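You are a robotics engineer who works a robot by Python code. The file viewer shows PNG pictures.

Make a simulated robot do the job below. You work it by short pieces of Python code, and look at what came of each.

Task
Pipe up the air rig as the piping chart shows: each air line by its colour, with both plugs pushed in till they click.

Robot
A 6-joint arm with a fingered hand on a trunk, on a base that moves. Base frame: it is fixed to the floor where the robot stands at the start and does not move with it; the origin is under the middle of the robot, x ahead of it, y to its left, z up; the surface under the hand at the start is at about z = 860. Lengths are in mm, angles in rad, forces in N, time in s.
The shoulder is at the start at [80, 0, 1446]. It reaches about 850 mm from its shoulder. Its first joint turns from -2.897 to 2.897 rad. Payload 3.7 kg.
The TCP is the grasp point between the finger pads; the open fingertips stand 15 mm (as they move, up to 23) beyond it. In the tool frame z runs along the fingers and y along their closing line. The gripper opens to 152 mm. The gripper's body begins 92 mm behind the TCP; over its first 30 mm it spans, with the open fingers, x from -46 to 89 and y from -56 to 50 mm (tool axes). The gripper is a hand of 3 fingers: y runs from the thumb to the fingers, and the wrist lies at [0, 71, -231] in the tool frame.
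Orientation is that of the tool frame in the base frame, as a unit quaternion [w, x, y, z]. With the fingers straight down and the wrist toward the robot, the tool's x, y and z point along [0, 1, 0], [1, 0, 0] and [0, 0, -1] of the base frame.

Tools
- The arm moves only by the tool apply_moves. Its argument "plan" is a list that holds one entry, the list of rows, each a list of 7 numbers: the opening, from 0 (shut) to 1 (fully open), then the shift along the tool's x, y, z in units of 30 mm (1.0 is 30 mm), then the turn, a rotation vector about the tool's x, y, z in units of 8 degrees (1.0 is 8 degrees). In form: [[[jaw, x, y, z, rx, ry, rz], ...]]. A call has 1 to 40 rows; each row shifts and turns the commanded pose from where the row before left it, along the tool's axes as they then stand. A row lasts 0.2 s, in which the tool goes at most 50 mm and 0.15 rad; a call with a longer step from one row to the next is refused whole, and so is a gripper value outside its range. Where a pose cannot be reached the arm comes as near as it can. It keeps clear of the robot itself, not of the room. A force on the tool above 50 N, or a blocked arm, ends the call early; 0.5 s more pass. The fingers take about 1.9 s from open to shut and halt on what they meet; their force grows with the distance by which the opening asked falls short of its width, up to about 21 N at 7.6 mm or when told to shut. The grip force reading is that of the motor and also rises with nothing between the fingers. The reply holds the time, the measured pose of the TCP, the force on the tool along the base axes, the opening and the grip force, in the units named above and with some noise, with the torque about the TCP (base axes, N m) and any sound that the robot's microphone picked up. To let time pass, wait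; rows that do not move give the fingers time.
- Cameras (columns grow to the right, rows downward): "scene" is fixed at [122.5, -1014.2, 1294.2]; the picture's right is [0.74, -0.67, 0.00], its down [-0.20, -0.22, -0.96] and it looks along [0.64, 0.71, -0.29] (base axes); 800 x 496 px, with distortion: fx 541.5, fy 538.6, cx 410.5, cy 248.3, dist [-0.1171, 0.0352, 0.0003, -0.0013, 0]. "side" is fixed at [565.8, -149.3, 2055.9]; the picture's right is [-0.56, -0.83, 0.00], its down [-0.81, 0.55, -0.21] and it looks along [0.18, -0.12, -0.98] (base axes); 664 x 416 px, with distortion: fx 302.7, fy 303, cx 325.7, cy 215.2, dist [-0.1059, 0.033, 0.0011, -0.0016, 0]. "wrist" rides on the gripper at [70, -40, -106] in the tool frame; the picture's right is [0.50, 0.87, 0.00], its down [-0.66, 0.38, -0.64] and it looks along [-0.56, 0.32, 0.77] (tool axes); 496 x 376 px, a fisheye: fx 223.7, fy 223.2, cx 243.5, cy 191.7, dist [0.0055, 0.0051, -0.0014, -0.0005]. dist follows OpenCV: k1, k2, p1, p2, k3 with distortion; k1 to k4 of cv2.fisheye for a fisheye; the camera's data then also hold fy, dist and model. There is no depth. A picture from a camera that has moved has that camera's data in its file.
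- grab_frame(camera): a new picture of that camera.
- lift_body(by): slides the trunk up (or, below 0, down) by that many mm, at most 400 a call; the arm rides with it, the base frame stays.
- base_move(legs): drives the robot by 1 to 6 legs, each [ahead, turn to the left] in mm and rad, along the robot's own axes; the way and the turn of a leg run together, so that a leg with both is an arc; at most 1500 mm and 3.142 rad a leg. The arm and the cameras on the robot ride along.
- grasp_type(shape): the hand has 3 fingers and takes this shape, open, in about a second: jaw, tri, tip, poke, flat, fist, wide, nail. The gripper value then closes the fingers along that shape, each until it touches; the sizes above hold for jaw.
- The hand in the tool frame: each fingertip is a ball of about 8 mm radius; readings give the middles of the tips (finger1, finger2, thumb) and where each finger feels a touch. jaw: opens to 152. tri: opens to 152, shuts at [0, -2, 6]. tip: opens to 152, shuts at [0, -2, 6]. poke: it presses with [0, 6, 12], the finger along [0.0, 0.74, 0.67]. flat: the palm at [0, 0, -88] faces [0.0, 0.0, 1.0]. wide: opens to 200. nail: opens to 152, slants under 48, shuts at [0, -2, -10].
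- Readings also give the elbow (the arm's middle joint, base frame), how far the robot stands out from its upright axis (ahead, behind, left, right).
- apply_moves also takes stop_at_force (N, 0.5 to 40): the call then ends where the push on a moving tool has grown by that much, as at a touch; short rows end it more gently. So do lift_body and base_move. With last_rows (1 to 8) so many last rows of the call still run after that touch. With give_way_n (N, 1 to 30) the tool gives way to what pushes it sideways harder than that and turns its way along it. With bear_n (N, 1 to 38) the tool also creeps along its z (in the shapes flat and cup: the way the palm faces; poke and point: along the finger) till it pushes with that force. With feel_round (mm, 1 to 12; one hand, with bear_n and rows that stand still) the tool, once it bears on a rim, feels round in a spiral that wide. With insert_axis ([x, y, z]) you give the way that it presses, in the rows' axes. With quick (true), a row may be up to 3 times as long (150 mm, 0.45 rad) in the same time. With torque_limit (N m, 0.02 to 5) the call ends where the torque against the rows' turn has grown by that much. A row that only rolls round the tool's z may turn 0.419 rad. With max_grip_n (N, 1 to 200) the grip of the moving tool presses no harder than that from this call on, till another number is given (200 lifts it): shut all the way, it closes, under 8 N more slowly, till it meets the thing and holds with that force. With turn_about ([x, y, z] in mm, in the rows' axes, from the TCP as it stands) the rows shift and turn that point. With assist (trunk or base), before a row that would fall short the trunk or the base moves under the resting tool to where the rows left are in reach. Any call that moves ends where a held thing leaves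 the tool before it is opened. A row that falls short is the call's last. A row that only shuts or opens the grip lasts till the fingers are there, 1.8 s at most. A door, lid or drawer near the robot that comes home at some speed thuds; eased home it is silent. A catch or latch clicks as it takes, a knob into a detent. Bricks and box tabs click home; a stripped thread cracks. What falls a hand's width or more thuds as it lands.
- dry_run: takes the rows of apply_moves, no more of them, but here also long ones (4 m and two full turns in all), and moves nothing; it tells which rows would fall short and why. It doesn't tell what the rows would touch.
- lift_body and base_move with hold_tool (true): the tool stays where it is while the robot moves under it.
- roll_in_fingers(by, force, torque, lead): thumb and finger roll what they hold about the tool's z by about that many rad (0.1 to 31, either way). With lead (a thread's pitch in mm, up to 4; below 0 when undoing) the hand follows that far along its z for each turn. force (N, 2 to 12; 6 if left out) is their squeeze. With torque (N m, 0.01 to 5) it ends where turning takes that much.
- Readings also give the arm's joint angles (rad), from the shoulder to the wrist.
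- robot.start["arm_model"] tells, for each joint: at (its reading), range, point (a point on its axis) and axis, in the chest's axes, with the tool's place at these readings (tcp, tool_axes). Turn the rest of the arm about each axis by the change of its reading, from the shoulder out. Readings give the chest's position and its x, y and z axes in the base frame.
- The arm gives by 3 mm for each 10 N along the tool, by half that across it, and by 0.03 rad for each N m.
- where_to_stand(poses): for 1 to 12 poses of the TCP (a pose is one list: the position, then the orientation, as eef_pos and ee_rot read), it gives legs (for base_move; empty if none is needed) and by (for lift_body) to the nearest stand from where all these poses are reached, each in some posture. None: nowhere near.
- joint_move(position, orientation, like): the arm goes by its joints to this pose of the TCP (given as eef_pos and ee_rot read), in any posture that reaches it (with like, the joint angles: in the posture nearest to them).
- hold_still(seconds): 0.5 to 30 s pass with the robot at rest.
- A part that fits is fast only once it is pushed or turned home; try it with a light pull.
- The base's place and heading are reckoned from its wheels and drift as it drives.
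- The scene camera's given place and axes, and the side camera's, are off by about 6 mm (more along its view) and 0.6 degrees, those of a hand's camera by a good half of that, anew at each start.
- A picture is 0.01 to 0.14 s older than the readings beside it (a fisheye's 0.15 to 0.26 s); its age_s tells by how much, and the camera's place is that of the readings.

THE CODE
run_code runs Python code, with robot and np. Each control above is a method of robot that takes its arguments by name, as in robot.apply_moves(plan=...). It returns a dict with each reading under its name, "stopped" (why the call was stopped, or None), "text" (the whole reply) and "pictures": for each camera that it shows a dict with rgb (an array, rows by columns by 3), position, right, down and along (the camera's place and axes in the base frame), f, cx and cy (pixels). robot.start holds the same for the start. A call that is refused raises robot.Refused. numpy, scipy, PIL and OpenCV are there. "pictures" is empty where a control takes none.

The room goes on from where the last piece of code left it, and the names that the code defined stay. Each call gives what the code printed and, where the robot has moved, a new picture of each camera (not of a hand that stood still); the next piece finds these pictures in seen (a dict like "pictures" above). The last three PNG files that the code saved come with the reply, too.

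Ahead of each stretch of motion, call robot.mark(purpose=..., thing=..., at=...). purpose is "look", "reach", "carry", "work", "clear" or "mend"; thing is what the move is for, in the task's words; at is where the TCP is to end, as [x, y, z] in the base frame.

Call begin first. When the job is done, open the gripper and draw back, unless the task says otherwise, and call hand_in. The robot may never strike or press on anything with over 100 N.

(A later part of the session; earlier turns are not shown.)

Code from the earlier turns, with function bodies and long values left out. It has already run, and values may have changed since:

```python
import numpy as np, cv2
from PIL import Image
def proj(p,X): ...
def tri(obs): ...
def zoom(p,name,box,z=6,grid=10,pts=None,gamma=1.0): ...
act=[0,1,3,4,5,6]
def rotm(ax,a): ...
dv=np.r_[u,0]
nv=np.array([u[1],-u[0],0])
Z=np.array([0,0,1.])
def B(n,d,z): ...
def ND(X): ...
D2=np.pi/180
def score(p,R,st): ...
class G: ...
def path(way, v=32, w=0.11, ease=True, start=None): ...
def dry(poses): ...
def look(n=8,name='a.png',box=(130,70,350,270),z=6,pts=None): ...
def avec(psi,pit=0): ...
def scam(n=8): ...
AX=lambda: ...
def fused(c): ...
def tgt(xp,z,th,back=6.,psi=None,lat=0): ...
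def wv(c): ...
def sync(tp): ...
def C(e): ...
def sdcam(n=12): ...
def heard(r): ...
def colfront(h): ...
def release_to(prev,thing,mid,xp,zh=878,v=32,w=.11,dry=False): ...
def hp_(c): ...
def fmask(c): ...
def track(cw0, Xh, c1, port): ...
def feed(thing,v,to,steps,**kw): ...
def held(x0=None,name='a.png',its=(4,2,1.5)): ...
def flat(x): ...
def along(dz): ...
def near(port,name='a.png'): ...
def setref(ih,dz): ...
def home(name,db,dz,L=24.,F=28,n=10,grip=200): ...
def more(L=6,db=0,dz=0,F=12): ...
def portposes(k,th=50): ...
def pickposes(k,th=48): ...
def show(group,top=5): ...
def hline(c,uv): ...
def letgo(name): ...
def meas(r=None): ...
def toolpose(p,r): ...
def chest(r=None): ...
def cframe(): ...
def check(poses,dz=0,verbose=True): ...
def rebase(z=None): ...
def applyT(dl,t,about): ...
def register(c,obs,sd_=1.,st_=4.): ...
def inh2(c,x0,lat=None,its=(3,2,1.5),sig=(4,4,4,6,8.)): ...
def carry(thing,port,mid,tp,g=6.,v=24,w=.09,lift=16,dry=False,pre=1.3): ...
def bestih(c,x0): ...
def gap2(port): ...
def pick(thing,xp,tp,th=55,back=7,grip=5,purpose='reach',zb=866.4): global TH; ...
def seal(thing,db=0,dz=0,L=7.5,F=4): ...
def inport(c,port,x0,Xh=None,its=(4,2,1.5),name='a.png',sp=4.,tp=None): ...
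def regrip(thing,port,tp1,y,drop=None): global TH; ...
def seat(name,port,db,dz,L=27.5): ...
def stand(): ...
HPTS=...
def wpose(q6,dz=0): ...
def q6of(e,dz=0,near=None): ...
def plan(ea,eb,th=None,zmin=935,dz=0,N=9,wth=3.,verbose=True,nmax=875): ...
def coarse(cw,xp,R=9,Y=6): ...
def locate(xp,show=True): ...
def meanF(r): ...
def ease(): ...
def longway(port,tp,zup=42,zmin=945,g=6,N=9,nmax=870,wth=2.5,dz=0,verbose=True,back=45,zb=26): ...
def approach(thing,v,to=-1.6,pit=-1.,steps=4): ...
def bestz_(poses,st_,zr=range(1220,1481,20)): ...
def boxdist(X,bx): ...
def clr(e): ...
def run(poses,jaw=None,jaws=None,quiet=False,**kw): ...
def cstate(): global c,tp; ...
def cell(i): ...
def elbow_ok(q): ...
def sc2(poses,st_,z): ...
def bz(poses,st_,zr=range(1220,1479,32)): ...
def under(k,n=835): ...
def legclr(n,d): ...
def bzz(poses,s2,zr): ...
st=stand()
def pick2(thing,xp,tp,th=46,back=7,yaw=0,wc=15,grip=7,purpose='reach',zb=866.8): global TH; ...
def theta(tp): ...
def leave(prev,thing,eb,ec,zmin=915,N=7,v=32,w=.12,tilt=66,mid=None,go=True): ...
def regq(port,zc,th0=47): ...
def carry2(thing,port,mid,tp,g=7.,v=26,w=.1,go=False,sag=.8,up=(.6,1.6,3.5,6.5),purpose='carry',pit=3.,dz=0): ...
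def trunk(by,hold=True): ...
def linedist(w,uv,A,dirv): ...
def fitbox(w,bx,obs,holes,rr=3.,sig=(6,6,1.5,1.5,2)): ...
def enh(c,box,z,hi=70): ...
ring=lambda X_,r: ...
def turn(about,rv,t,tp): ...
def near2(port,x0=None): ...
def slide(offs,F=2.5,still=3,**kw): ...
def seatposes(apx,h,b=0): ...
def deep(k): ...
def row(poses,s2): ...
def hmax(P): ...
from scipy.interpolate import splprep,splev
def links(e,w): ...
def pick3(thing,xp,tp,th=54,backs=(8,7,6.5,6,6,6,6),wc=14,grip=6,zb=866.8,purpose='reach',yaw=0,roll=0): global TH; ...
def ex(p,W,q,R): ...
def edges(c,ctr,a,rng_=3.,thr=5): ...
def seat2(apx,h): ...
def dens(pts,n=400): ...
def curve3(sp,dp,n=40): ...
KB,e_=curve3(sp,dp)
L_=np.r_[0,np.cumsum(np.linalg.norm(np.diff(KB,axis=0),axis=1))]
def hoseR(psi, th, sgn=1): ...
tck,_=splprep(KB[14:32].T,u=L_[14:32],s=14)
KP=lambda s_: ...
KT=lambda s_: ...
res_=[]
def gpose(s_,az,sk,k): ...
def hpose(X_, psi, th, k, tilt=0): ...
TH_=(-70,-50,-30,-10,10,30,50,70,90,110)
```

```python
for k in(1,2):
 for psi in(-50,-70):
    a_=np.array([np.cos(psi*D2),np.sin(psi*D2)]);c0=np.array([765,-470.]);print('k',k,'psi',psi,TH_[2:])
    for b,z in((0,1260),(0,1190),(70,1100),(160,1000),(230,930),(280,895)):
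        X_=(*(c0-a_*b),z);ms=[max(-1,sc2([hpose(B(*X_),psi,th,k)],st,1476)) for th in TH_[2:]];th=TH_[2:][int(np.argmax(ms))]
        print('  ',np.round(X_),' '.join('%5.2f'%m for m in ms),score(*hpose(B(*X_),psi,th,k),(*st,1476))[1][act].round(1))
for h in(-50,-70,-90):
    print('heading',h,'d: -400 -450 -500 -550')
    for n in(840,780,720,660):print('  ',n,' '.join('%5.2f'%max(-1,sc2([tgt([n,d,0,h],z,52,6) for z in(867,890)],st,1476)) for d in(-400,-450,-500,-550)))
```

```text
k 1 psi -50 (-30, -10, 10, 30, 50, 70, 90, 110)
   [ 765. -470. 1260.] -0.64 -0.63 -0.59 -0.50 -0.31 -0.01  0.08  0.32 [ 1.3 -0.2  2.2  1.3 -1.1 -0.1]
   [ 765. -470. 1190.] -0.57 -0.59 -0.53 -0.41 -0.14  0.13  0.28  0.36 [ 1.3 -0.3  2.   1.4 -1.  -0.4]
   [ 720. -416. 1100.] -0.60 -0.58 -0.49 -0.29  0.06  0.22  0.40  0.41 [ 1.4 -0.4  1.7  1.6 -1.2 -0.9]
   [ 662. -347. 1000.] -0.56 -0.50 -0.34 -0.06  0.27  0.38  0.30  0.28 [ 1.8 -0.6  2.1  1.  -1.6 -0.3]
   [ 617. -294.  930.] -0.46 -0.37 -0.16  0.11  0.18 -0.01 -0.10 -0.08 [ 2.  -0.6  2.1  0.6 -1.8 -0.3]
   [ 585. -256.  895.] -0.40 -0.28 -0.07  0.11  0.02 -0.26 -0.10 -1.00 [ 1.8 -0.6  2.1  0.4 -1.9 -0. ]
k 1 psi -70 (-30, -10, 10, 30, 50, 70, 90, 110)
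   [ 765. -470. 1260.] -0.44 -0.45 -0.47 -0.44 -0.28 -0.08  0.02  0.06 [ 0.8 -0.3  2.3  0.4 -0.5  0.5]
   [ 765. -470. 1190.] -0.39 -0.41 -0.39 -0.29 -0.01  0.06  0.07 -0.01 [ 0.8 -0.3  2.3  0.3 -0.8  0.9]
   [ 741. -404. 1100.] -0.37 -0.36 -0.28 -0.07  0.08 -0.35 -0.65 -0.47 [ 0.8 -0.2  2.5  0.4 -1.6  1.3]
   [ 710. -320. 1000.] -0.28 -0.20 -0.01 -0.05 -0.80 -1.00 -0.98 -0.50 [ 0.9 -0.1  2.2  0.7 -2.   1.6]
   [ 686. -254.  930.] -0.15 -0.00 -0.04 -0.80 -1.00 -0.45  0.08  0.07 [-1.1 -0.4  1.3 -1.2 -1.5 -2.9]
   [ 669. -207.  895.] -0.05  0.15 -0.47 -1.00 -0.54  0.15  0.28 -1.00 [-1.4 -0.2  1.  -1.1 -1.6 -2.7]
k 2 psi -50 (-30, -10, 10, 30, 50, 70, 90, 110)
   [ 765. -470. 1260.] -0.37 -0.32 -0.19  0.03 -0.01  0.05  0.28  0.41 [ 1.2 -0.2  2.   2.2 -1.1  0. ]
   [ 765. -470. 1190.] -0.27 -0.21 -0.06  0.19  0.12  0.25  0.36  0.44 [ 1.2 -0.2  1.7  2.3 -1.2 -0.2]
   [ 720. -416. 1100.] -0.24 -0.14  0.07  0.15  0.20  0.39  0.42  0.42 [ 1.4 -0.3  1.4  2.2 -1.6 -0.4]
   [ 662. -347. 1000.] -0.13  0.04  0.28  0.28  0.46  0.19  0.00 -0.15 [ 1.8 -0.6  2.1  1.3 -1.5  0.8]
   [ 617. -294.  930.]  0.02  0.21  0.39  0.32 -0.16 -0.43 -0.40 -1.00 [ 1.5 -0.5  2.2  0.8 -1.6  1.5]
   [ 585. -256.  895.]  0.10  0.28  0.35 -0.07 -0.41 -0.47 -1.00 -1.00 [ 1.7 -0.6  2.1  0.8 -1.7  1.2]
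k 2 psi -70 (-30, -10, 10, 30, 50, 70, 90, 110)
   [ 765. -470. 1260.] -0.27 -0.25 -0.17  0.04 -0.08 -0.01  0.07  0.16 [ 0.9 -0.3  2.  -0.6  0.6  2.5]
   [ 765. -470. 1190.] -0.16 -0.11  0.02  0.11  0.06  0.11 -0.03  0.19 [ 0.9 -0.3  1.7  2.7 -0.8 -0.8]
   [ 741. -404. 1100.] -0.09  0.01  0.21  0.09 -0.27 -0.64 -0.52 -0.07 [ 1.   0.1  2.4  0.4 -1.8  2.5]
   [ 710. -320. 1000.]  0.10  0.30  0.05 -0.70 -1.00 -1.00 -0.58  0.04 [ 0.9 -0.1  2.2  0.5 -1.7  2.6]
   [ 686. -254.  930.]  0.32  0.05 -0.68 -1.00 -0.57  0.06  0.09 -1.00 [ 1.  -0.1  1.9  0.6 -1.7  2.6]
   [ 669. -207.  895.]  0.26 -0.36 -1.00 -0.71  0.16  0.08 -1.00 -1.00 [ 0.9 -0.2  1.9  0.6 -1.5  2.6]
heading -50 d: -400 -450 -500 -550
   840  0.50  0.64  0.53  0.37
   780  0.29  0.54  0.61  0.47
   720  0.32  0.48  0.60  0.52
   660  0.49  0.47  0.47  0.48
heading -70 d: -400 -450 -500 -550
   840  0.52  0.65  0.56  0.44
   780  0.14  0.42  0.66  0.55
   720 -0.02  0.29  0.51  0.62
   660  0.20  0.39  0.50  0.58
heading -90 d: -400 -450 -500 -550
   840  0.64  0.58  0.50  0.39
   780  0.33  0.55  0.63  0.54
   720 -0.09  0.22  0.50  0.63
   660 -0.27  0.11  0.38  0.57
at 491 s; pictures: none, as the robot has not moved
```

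```python
robot.mark(purpose='clear',thing='second red plug',at=list(map(float,meas()[0]+Z*300)))
r=run([(G.p+AX()*1,G.R)],jaw=28,quiet=True);print(heard(r),ND(np.array(r['force'])),ND(G.p-meas()[0]),r['grip_width'])
r=trunk(300.8,hold=False);print([l for l in r['text'].split('\n') if 'travel' in l])
s=scam(12);zoom(s,'b.png',(230,190,470,320),5,gamma=.7);
best_=[]
for s_ in(270,278,286):
  for az in(-30,-20,-10):
    for sk in(0,10):
        X_,R_=gpose(s_,az,sk,1);e=(X_-R_@np.array([3.9,2.2,2.]),R_);best_.append((round(float(sc2([e,(e[0]-R_[:,2]*40,R_)],st,1476)),2),s_,az,sk,score(*e,(*st,1476))[1][act].round(1).tolist()))
for x in sorted(best_,reverse=True)[:6]:print(x)
```

```text
[] [0.35 0.22 0.1 ] [-1.65  3.82 -1.42] 18.6
trunk None [] 1472.8 1475.8 moved [ -0.69   2.09 298.  ] fk-meas [ 0.85 -1.25  4.21] w 27.4 0.1
['trunk travel left (down, up): [-835.0, 5.0]']
(0.3, 286, -30, 10, [-0.4, -0.2, 1.9, -0.0, -1.6, 2.2])
(0.24, 286, -20, 10, [-0.3, -0.1, 1.9, 0.1, -1.6, 2.2])
(0.24, 278, -30, 0, [-0.5, -0.2, 1.9, -0.1, -1.6, 2.1])
(0.21, 286, -30, 0, [-0.5, -0.0, 1.7, -0.1, -1.7, 2.3])
(0.19, 278, -20, 0, [-0.3, -0.1, 1.9, 0.1, -1.7, 2.1])
(0.18, 286, -10, 10, [-0.2, -0.1, 1.9, 0.3, -1.7, 2.2])
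at 496 s; pictures: scene, wrist, side, b.png
```

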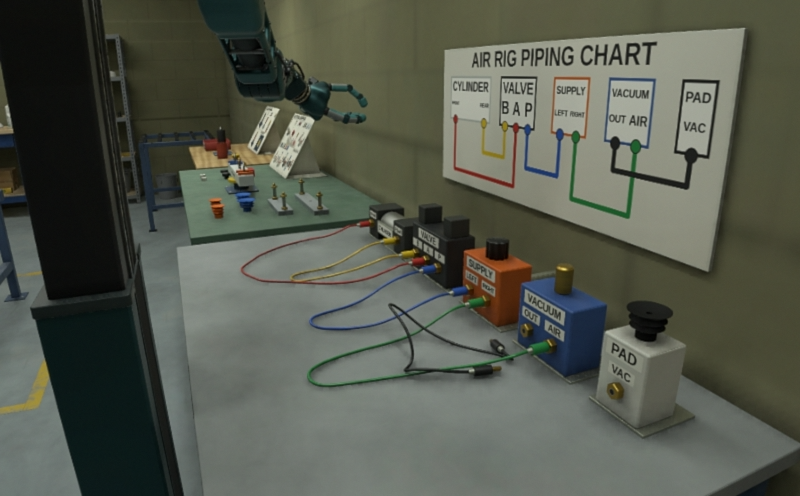

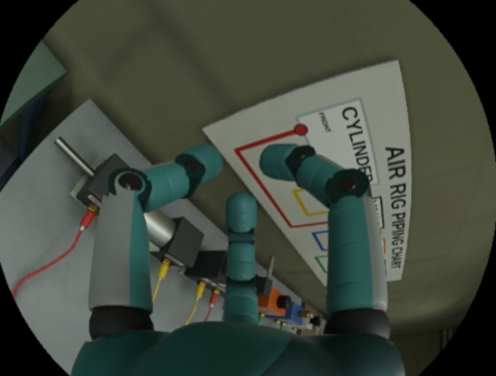

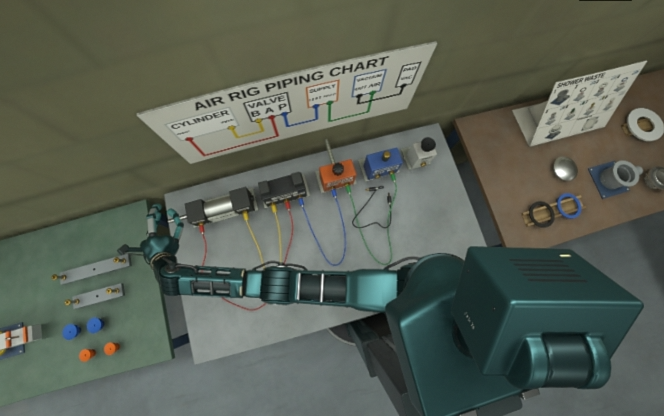

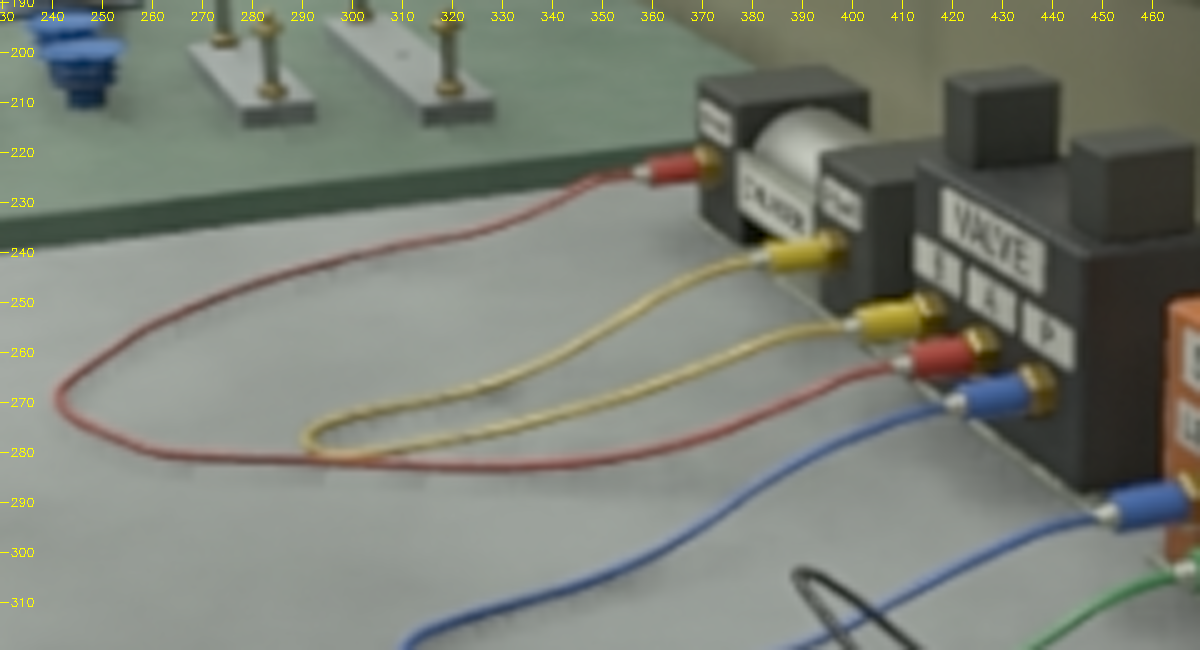

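```python
G.chest[2]=1473.8;G.p,G.R=meas();TH=45*D2
Xg,Rg=gpose(280,-30,3,1);HO=np.array([5.2,3.,2.]);eg=(Xg-Rg@HO,Rg);ep=(eg[0]-Rg[:,2]*30,Rg);ep2=(eg[0]-Rg[:,2]*70,Rg)
print(ND(Xg),ND(Rg[:,2]).round(2),'finger dirs',[ND(Rg@v).round(2) for v in(np.array([.87,.5,0]),np.array([-.87,.5,0]),np.array([0,-1.,0]))])
ea=(G.p+B(-18,-25,-8),G.R)
W=plan2(ea,ep2,th=None,zmin=965,N=7,nmax=860,verbose=True)
P=path([ea]+W+[ep],v=38,w=.125);P+=[P[-1]];o=check(P);print(o[:,6].round(2),o[:,1].round(2));dry(P);print(hmax(P[3:]))
dry(P+[eg])
```

```text
[ 747.   -128.22  921.75] [ 0.07 -0.62 -0.78] finger dirs [array([ 0.77, -0.47,  0.44]), array([-0.94, -0.31,  0.16]), array([ 0.17,  0.78, -0.6 ])]
[ 870.  371. 1154.] head -8 pitch 21 roll 1
[ 859.  310. 1118.] head -14 pitch 14 roll 3
[ 846.  247. 1085.] head -19 pitch 8 roll 6
[ 830.  182. 1055.] head -24 pitch 2 roll 9
[ 811.  116. 1027.] head -30 pitch -2 roll 13
[ 789.   50. 1003.] head -36 pitch -7 roll 17
[762. -16. 983.] head -43 pitch -11 roll 22
[730. -80. 967.] head -52 pitch -14 roll 26
rows 21 min margin 0.2 min elbow z 1131.0 min q4 0.8 max dq 0.18 end [-0.54 -0.17  2.01 -0.06 -1.68  2.18]
[0.77 0.93 0.91 0.83 0.75 0.67 0.6  0.54 0.48 0.42 0.37 0.33 0.29 0.26 0.24 0.22 0.2  0.22 0.29 0.32 0.32] [ 0.94  0.84  0.77  0.71  0.64  0.58  0.52  0.46  0.4   0.34  0.28  0.22  0.16  0.1   0.04 -0.02 -0.08 -0.14 -0.17 -0.17 -0.17]
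every row is in reach
fingertips at the last pose, as now bent (base frame): [[683.0, -351.0, 952.0], [649.0, -336.0, 946.0], [680.0, -321.0, 929.0]]
('max n', array([899., 850., 770., 824., 840., 865., 825.]), 'min z', array([ 914.,  991., 1110.,  975.,  931.,  988.,  973.]))
every row is in reach
fingertips at the last pose, as now bent (base frame): [[680.0, -370.0, 928.0], [645.0, -354.0, 922.0], [676.0, -339.0, 905.0]]
at 496 s; pictures: scene, wrist, side
```

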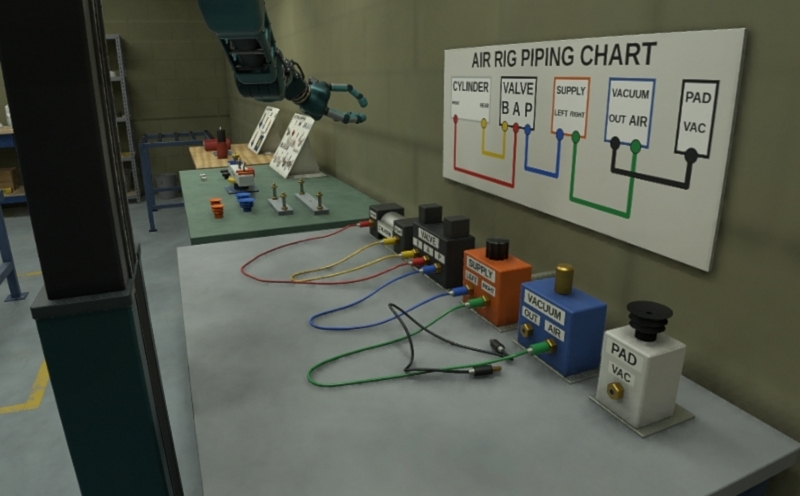

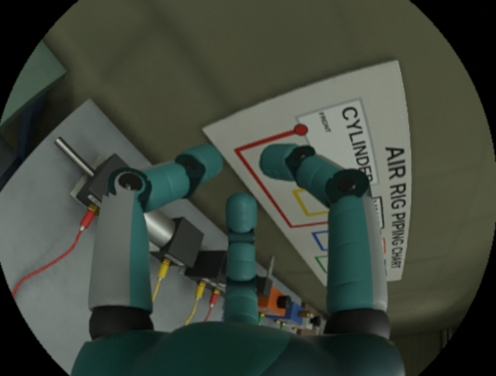

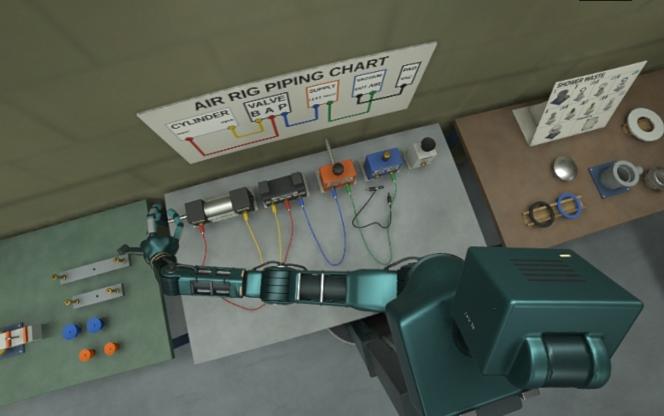

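```python
robot.mark(purpose='mend',thing='black air line: lift it so that its kink falls out',at=list(map(float,eg[0])))
r=run(P,jaw=38)
c=look(12,name=None);tp=fused(c);w=wv(c);S_=np.arange(225,330,10);pts=np.array([KP(x) for x in S_])
zoom(w,'a.png',(150,80,340,260),5,gamma=.7,pts=proj(w,pts));print(((pts-tp[0])@tp[1]).round(1))
s=scam(10);zoom(s,'b.png',(350,250,450,350),8,gamma=.7,pts=proj(s,np.vstack([pts,[tp[0]+tp[1]@np.array(t) for t in r['fingertips']]])));
```

```text
t 500.8 stop None ND [ 742.08 -105.32  945.9 ] err [1.84 0.33 1.69] 0.002 F [ 0.16 -1.11  0.3 ] w 37.8 0.0 tips [[24.6, 14.0, 6.6], [-24.3, 13.9, 5.4], [-0.3, -27.0, 5.2]] q [-0.531, -0.164, 0.0, 2.012, -0.056, -1.691, 2.175] chest z 1472.9
   > joints allow a turn about the tool's z of: [0.698, -0.524]
[[  0.5  43.9  61.3]
 [ -2.5  39.1  52.6]
 [ -4.9  32.9  44.9]
 [ -5.1  25.2  38.9]
 [ -3.2  16.2  35. ]
 [  0.5   7.1  33.2]
 [  5.4  -1.3  33.7]
 [ 10.9  -8.   36.7]
 [ 16.7 -12.7  42. ]
 [ 22.7 -15.5  49.1]
 [ 28.7 -16.7  57.4]]
at 501 s; pictures: scene, wrist, side, a.png, b.png
```

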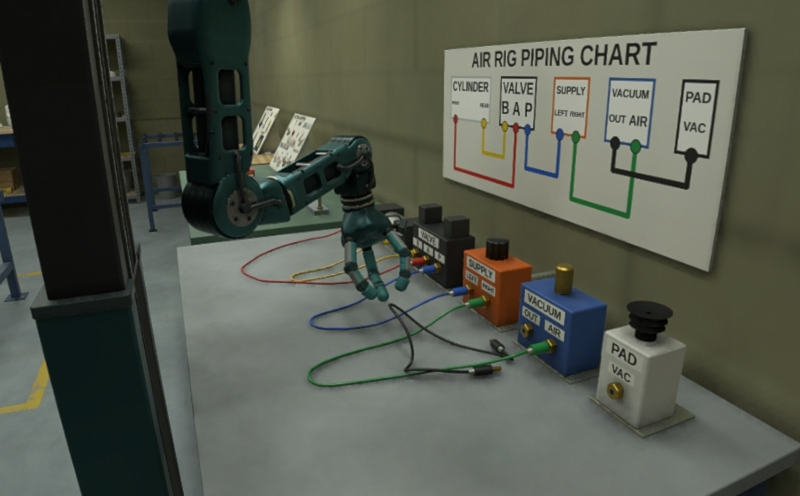

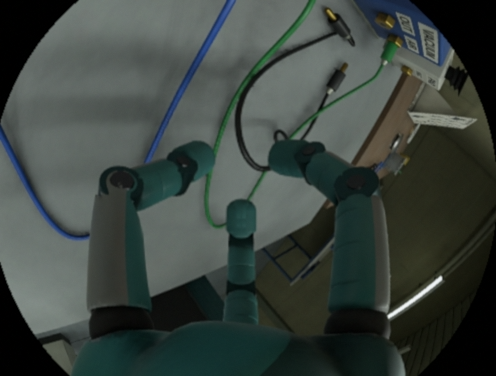

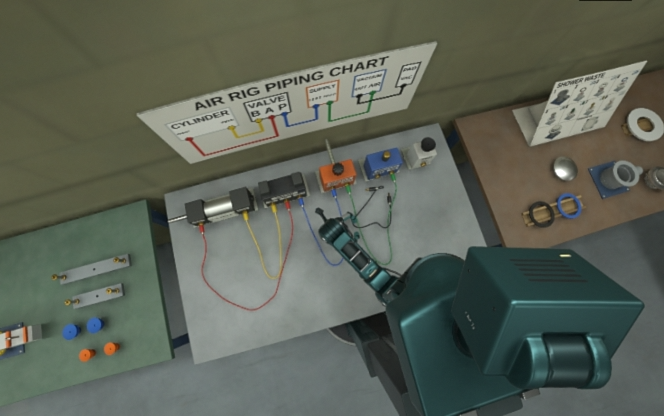

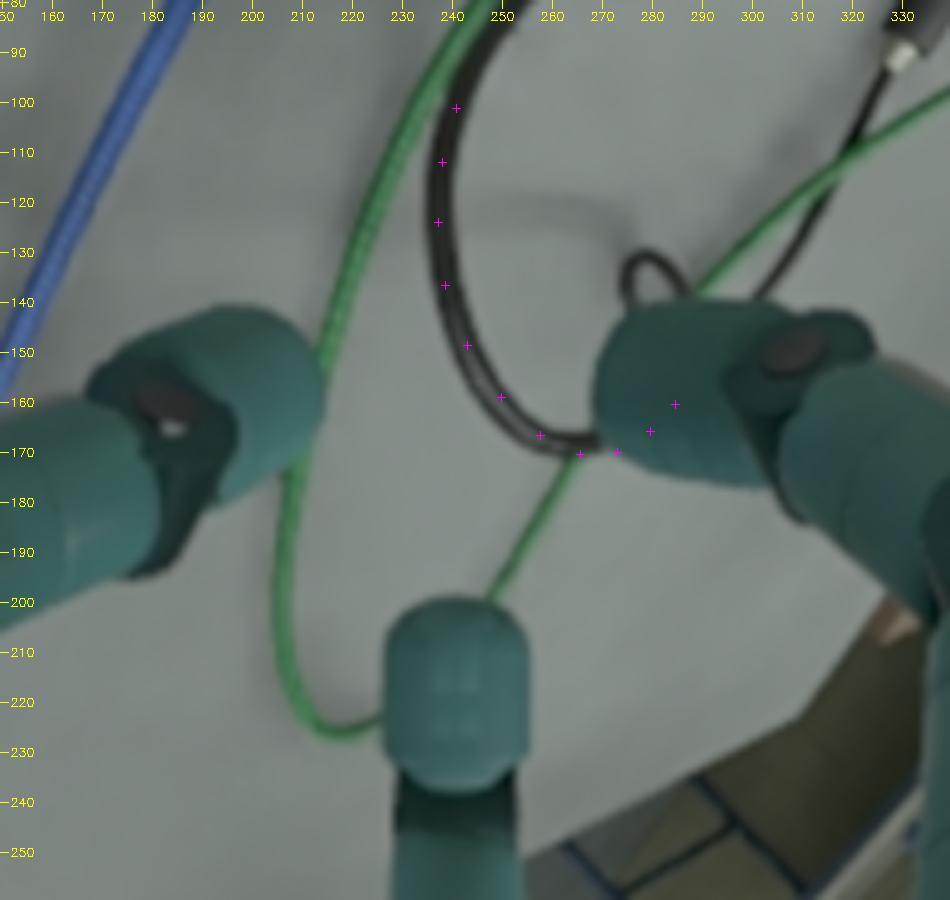

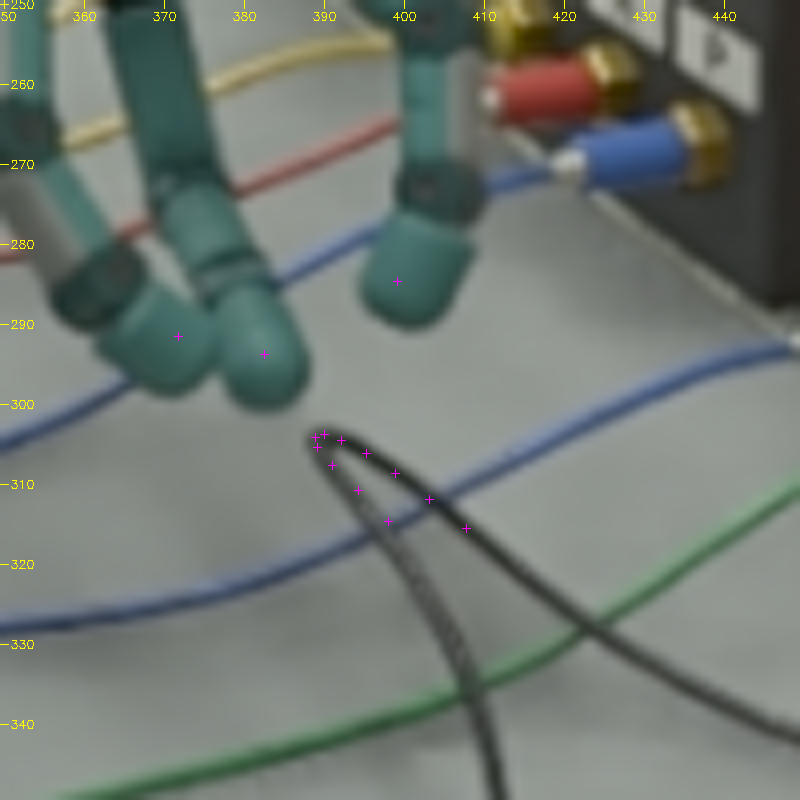

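```python
sync(tp);e1=(G.p+G.R@np.array([-1.,-.6,31.5]),G.R)
eH=hpose(B(772,-468,1225),-50,95,1);print(score(*eH,(*st,1473.8)))
def ex(p,W,q,R):
    n,d,z=ND(p);zl=np.interp(d,[-468,-420,-320,-200,-130],[1225,1175,1090,995,925]);t=R@np.array([.5,-.866,0])
    return [max(0,n-790)/8,max(0,690-n)/8,(z-zl)/15,t[2]*1.5]
W=plan2(e1,eH,extra=ex,th=None,zmin=930,N=8,nmax=860,verbose=False)
PL=path(W,v=24,w=.09,start=e1);PL+=[PL[-1]];o=check([e1]+PL);print(o[:,6].round(2),o[:,1].round(2),o[:,0].round(2));print(hmax(PL))
for p,R in PL[::3]:
    t=ND(R@np.array([.5,-.866,0]));z=ND(R[:,2]);print(ND(p).round(),'tangent',t.round(2),'z',z.round(2))
dry([e1]+PL)
```

```text
(np.float64(0.22029699163557792), array([ 1.22, -0.23,  0.  ,  2.35,  1.01, -1.23,  0.26]))
rows 26 min margin 0.12 min elbow z 1133.0 min q4 1.94 max dq 0.14 end [ 1.22 -0.23  2.35  1.01 -1.23  0.26]
[0.43 0.42 0.39 0.34 0.3  0.26 0.23 0.21 0.19 0.18 0.16 0.14 0.13 0.12 0.12 0.12 0.12 0.12 0.13 0.14 0.16 0.18 0.2  0.21 0.22 0.22] [-0.2  -0.2  -0.2  -0.2  -0.2  -0.21 -0.21 -0.21 -0.22 -0.22 -0.23 -0.24 -0.25 -0.26 -0.27 -0.28 -0.28 -0.28 -0.28 -0.28 -0.27 -0.25 -0.24 -0.23
 -0.23 -0.23] [-0.46 -0.44 -0.35 -0.21 -0.07  0.06  0.19  0.31  0.43  0.54  0.64  0.74  0.82  0.9   0.96  1.01  1.06  1.1   1.13  1.15  1.18  1.2   1.21  1.22
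  1.22  1.22]
('max n', array([821., 858., 786., 812., 800., 822., 737.]), 'min z', array([ 891.,  970., 1089.,  954.,  910.,  965.,  950.]))
[ 743. -127.  922.] tangent [ 0.65  0.63 -0.43] z [ 0.07 -0.6  -0.79]
[ 765. -163.  963.] tangent [ 0.68  0.68 -0.26] z [ 0.09 -0.44 -0.89]
[ 783. -211. 1009.] tangent [ 0.69  0.72 -0.05] z [ 0.27 -0.32 -0.91]
[ 791. -264. 1052.] tangent [0.66 0.74 0.1 ] z [ 0.48 -0.33 -0.81]
[ 791. -314. 1093.] tangent [0.65 0.74 0.16] z [ 0.64 -0.42 -0.64]
[ 789. -361. 1133.] tangent [0.66 0.74 0.15] z [ 0.71 -0.55 -0.43]
[ 783. -406. 1175.] tangent [0.69 0.71 0.1 ] z [ 0.72 -0.67 -0.2 ]
[ 774. -453. 1214.] tangent [0.75 0.66 0.02] z [ 0.66 -0.75  0.03]
[ 770. -466. 1225.] tangent [0.77 0.64 0.  ] z [ 0.64 -0.76  0.09]
every row is in reach
fingertips at the last pose, as now bent (base frame): [[589.0, -687.0, 1256.0], [568.0, -699.0, 1215.0], [612.0, -682.0, 1215.0]]
at 501 s; pictures: scene, wrist, side
```

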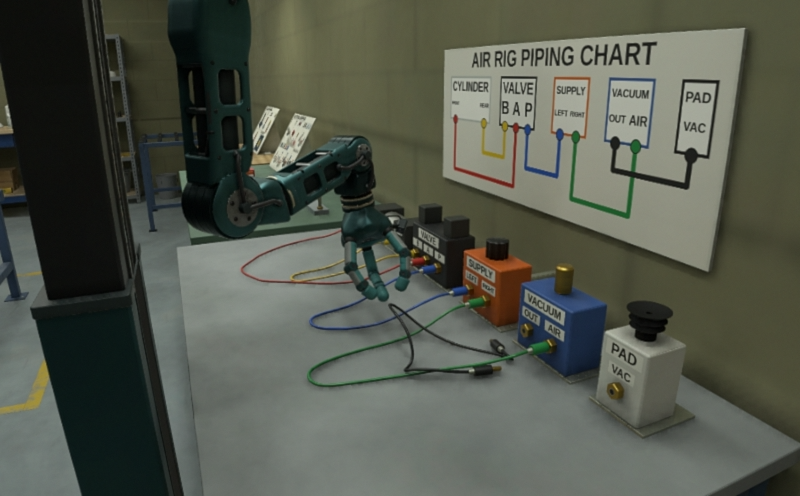

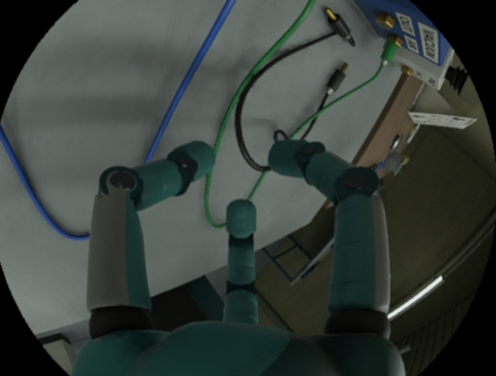

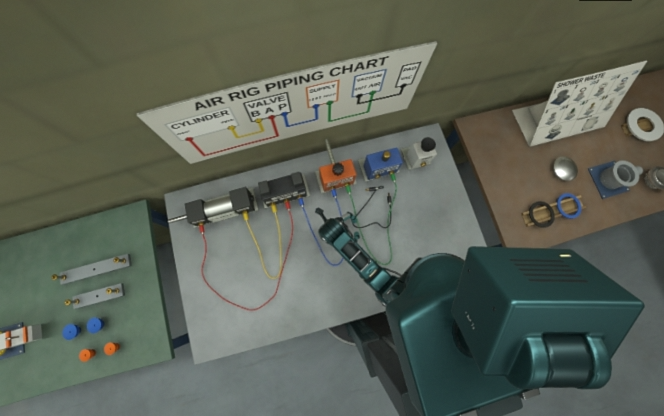

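```python
p0=G.p.copy();E=[(p0+(e1[0]-p0)*t,G.R) for t in(.3,.65,.9,1,1,1,1,1,1)]
r=run(E,jaws=[38/152]*2+[33/152]+[0]*6,max_grip_n=6)
c=look(10,name='a.png',box=(170,90,330,250),z=5);
```

```text
t 503.0 stop None ND [ 744.73 -125.82  920.5 ] err [ 3.22 -1.31  1.51] 0.002 F [-0.51 -0.38 -0.7 ] w 0.1 0.1 tips [[8.0, 5.0, 7.9], [-9.2, 5.6, 8.0], [-0.6, -7.8, 8.1]] q [-0.45, -0.197, 0.0, 1.95, -0.044, -1.592, 2.101] chest z 1472.8
   > mean force: [-0.21, 0.01, 0.02]
   > joints allow a turn about the tool's z of: [0.698, -0.698]
at 503 s; pictures: scene, wrist, side, a.png
```

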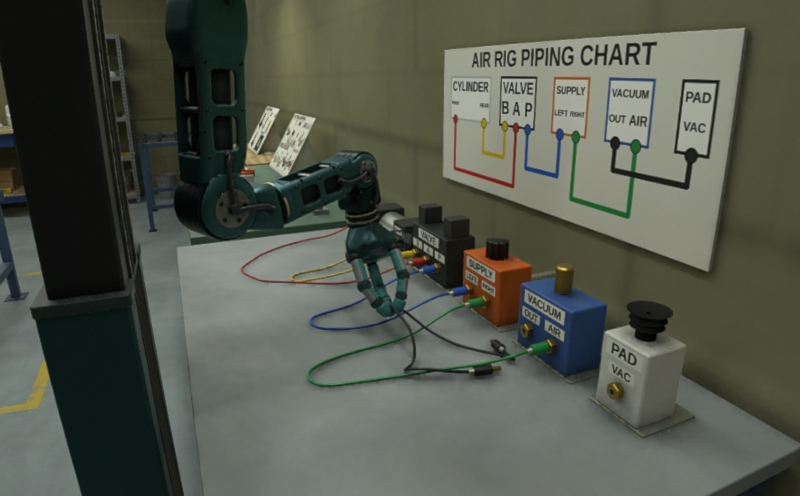

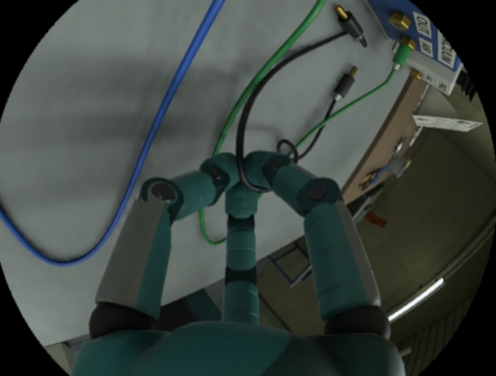

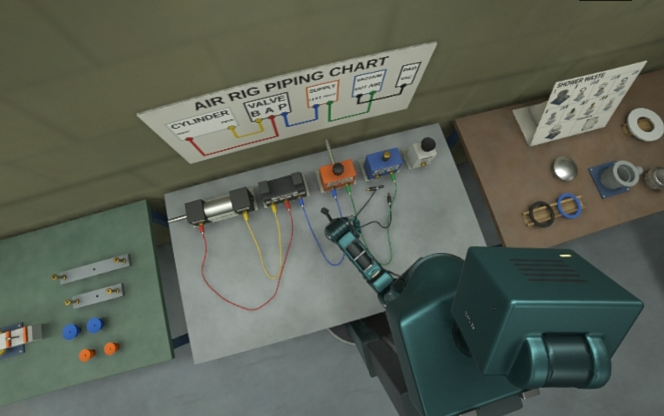

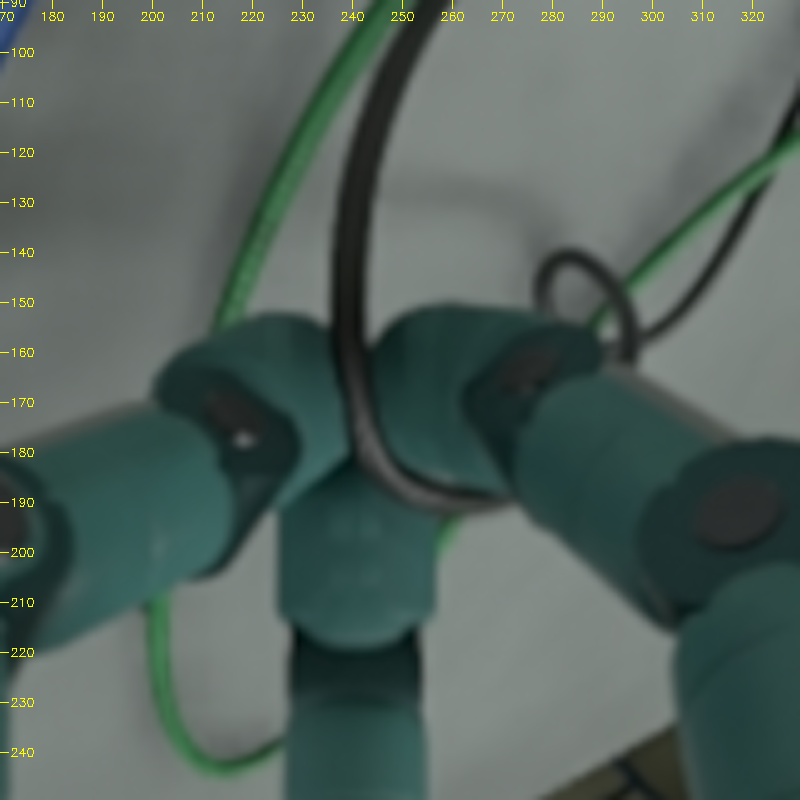

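```python
robot.mark(purpose='mend',thing='black air line: lift it so that its kink falls out',at=list(map(float,eH[0])))
r=run(PL);s=scam(6);zoom(s,'b.png',(400,130,680,440),3.2,gamma=.7);
```

```text
t 508.4 stop None ND [ 773.   -467.34 1227.1 ] err [ 2.92 -1.63  2.36] 0.006 F [ 0.41  0.35 -0.5 ] w 0.1 6.4 tips [[6.6, 4.3, 6.5], [-4.4, 2.5, 5.8], [0.3, -6.9, 6.5]] q [1.211, -0.213, 0.0, 2.344, 1.0, -1.225, 0.267] chest z 1472.5
   > joints allow a turn about the tool's z of: [1.92, -3.84]
at 509 s; pictures: scene, wrist, side, b.png
```

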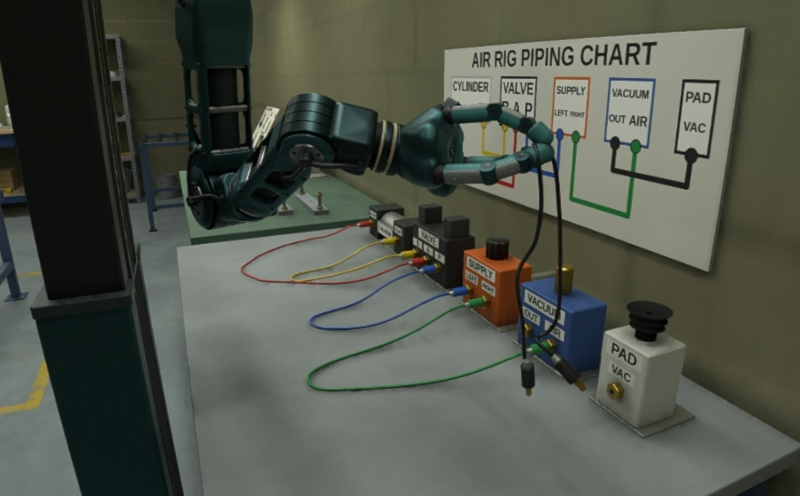

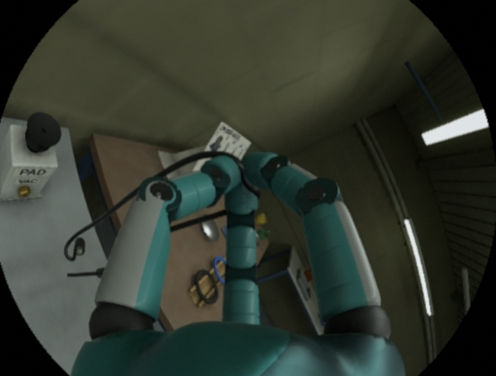

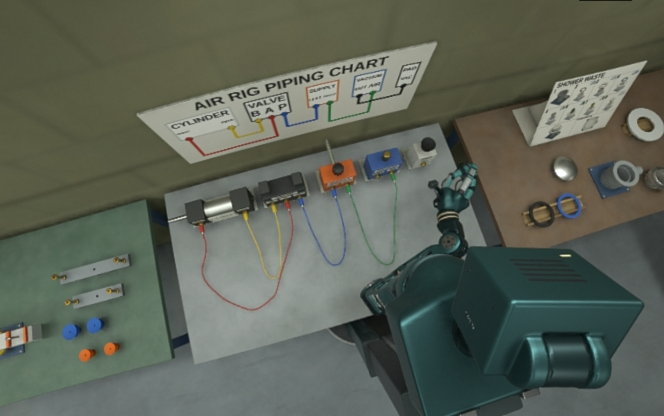

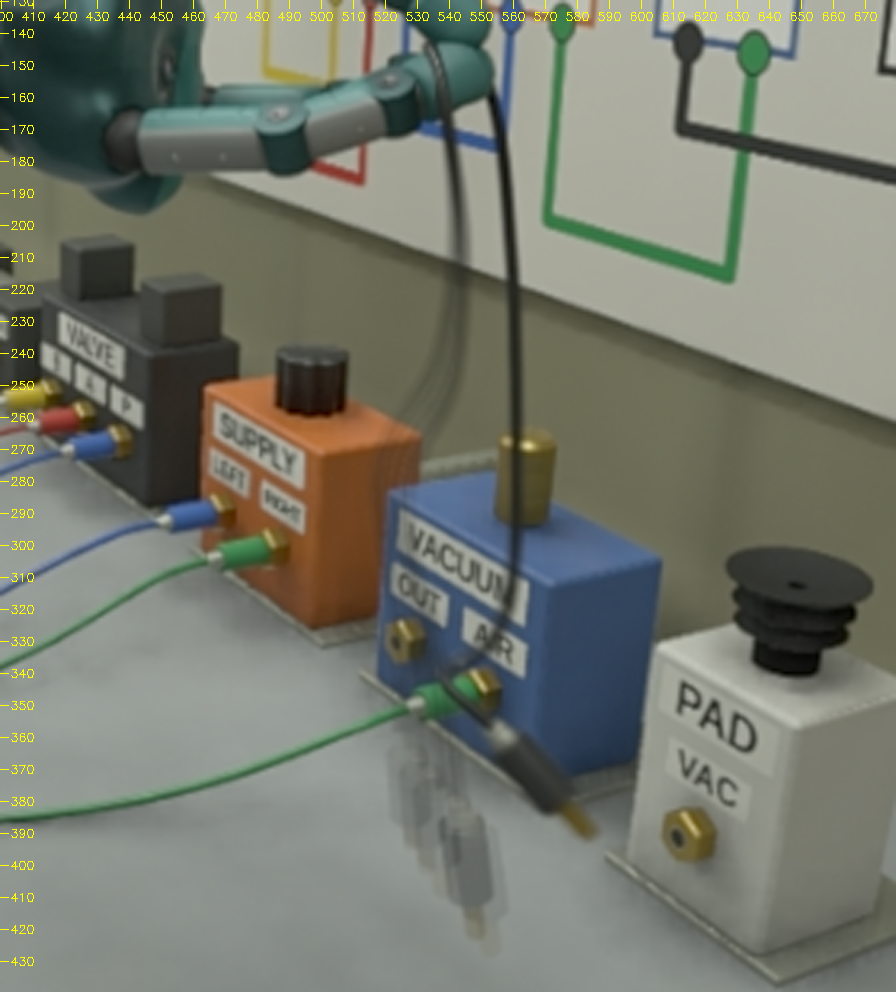

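```python
r=robot.hold_still(seconds=2.5);G.r=r
s=scam(8);c=look(8,name=None);tp=fused(c);w=wv(c);sd=sdcam(8)
zoom(s,'b.png',(490,130,630,440),3.2,gamma=.7);zoom(w,'a.png',(30,130,270,310),4.5,gamma=.7);print(r['t'] if 't' in r else '')
```

```text
515.1
at 516 s; pictures: scene, wrist, side, b.png, a.png
```

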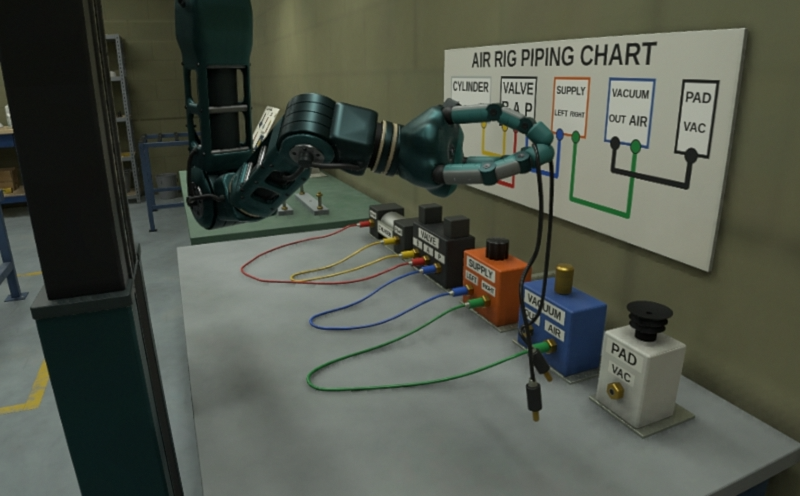

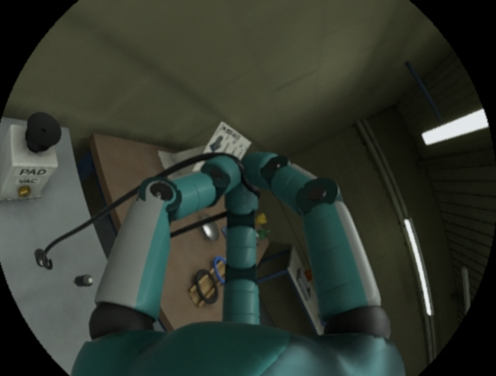

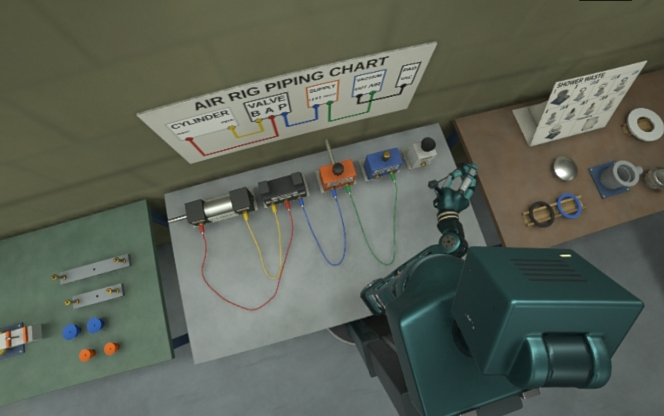

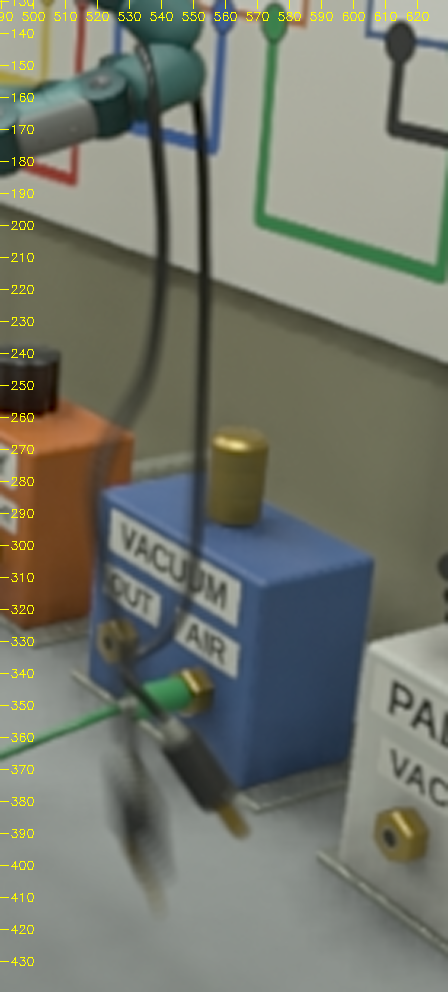

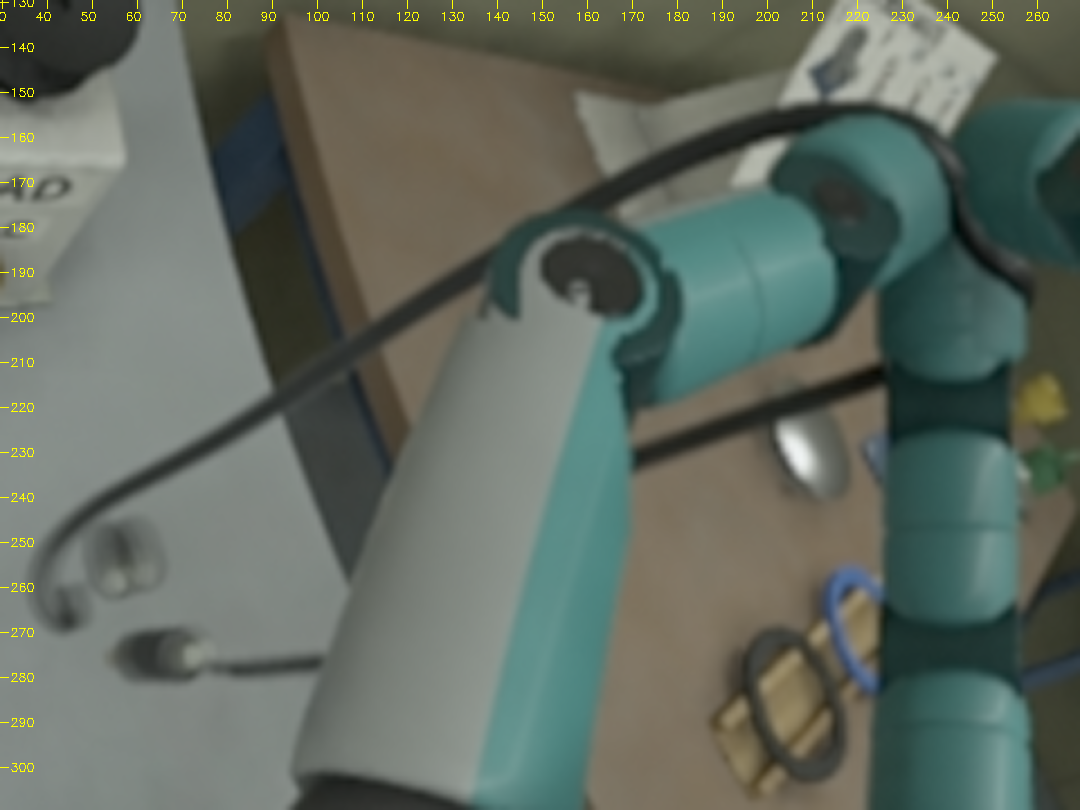

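```python
import time
fr=[];
for i in range(14):
    a=robot.grab_frame(camera='scene');b=robot.grab_frame(camera='wrist');fr.append((a['pictures']['scene']['rgb'],b['pictures']['wrist']['rgb'],a.get('t'),b.get('t')));time.sleep(.06)
print([f[2:] for f in fr])
A=np.hstack([cv2.resize(f[0][240:440,505:585],None,fx=1.5,fy=1.5) for f in fr]);Bq=np.hstack([cv2.resize(f[1][220:310,20:110],(120,120)) for f in fr])
Image.fromarray((255*(np.vstack([A,Bq])/255.)**.7).astype(np.uint8)).save('a.png')
```

```text
[(None, None), (None, None), (None, None), (None, None), (None, None), (None, None), (None, None), (None, None), (None, None), (None, None), (None, None), (None, None), (None, None), (None, None)]
at 521 s; pictures: a.png
```

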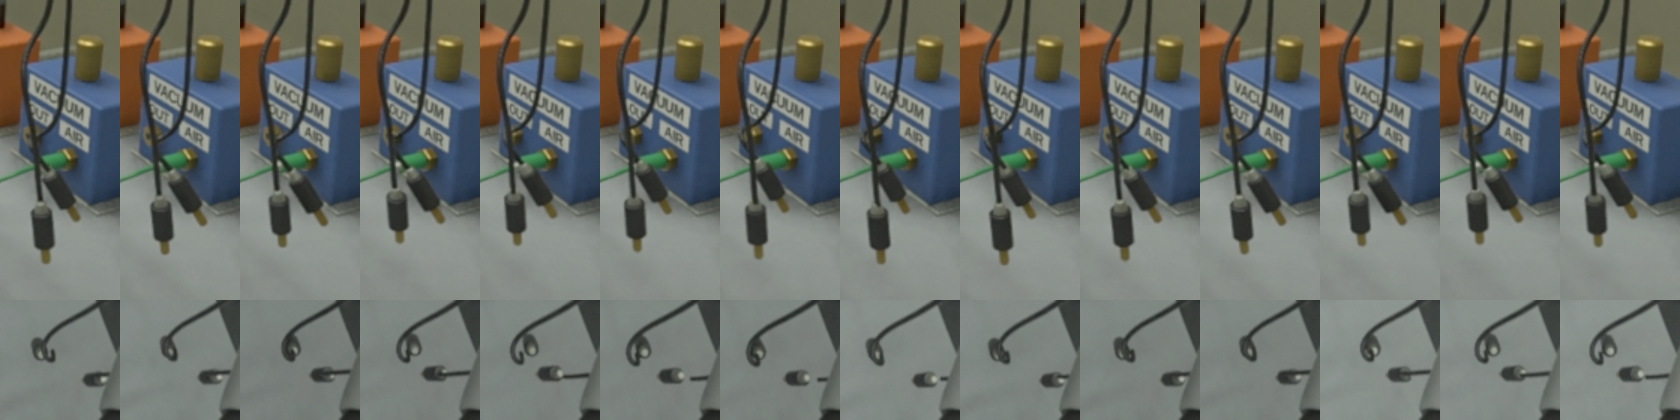

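```python
for nm,us,uw in(('kN tip',(534,409),(64,279)),('kN ferrule',(531.5,375),(74,278)),('kF tip',(560,385),(53,256)),('kF ferrule',(541.5,357),(48,259)),('kF hook',(526,337),(43,265)),('kF above',(548,310),(42,250))):
    X_,e_=tri([(s,np.array(us,float)),(w,np.array(uw,float))]);print(nm,ND(X_).round(),e_)
a=np.mean([f[0] for f in fr],0);b=np.mean([f[1] for f in fr],0)
s2=dict(s);s2['rgbf']=a;w2=dict(w);w2['rgbf']=b
Image.fromarray(np.hstack([zoom(s2,None,(500,290,590,430),6,gamma=.7),zoom(w2,None,(20,225,104,295),12,gamma=.7)])).save('a.png')
```

```text
kN tip [ 777. -492.  928.] [array([-3. ,  0.5]), array([ 0.3, -2.4])]
kN ferrule [ 772. -487.  973.] [array([-3.6,  0.7]), array([ 0.4, -3.1])]
kF tip [ 814. -484.  945.] [array([-6.3,  1.6]), array([ 1.1, -5.3])]
kF ferrule [ 805. -461.  974.] [array([-3.8,  0.9]), array([ 0.7, -3.6])]
kF hook [ 795. -442.  995.] [array([-2.4,  0.6]), array([ 0.4, -2.6])]
kF above [ 814. -441. 1024.] [array([-10. ,   2.9]), array([  2.8, -11.6])]
at 521 s; pictures: a.png
```

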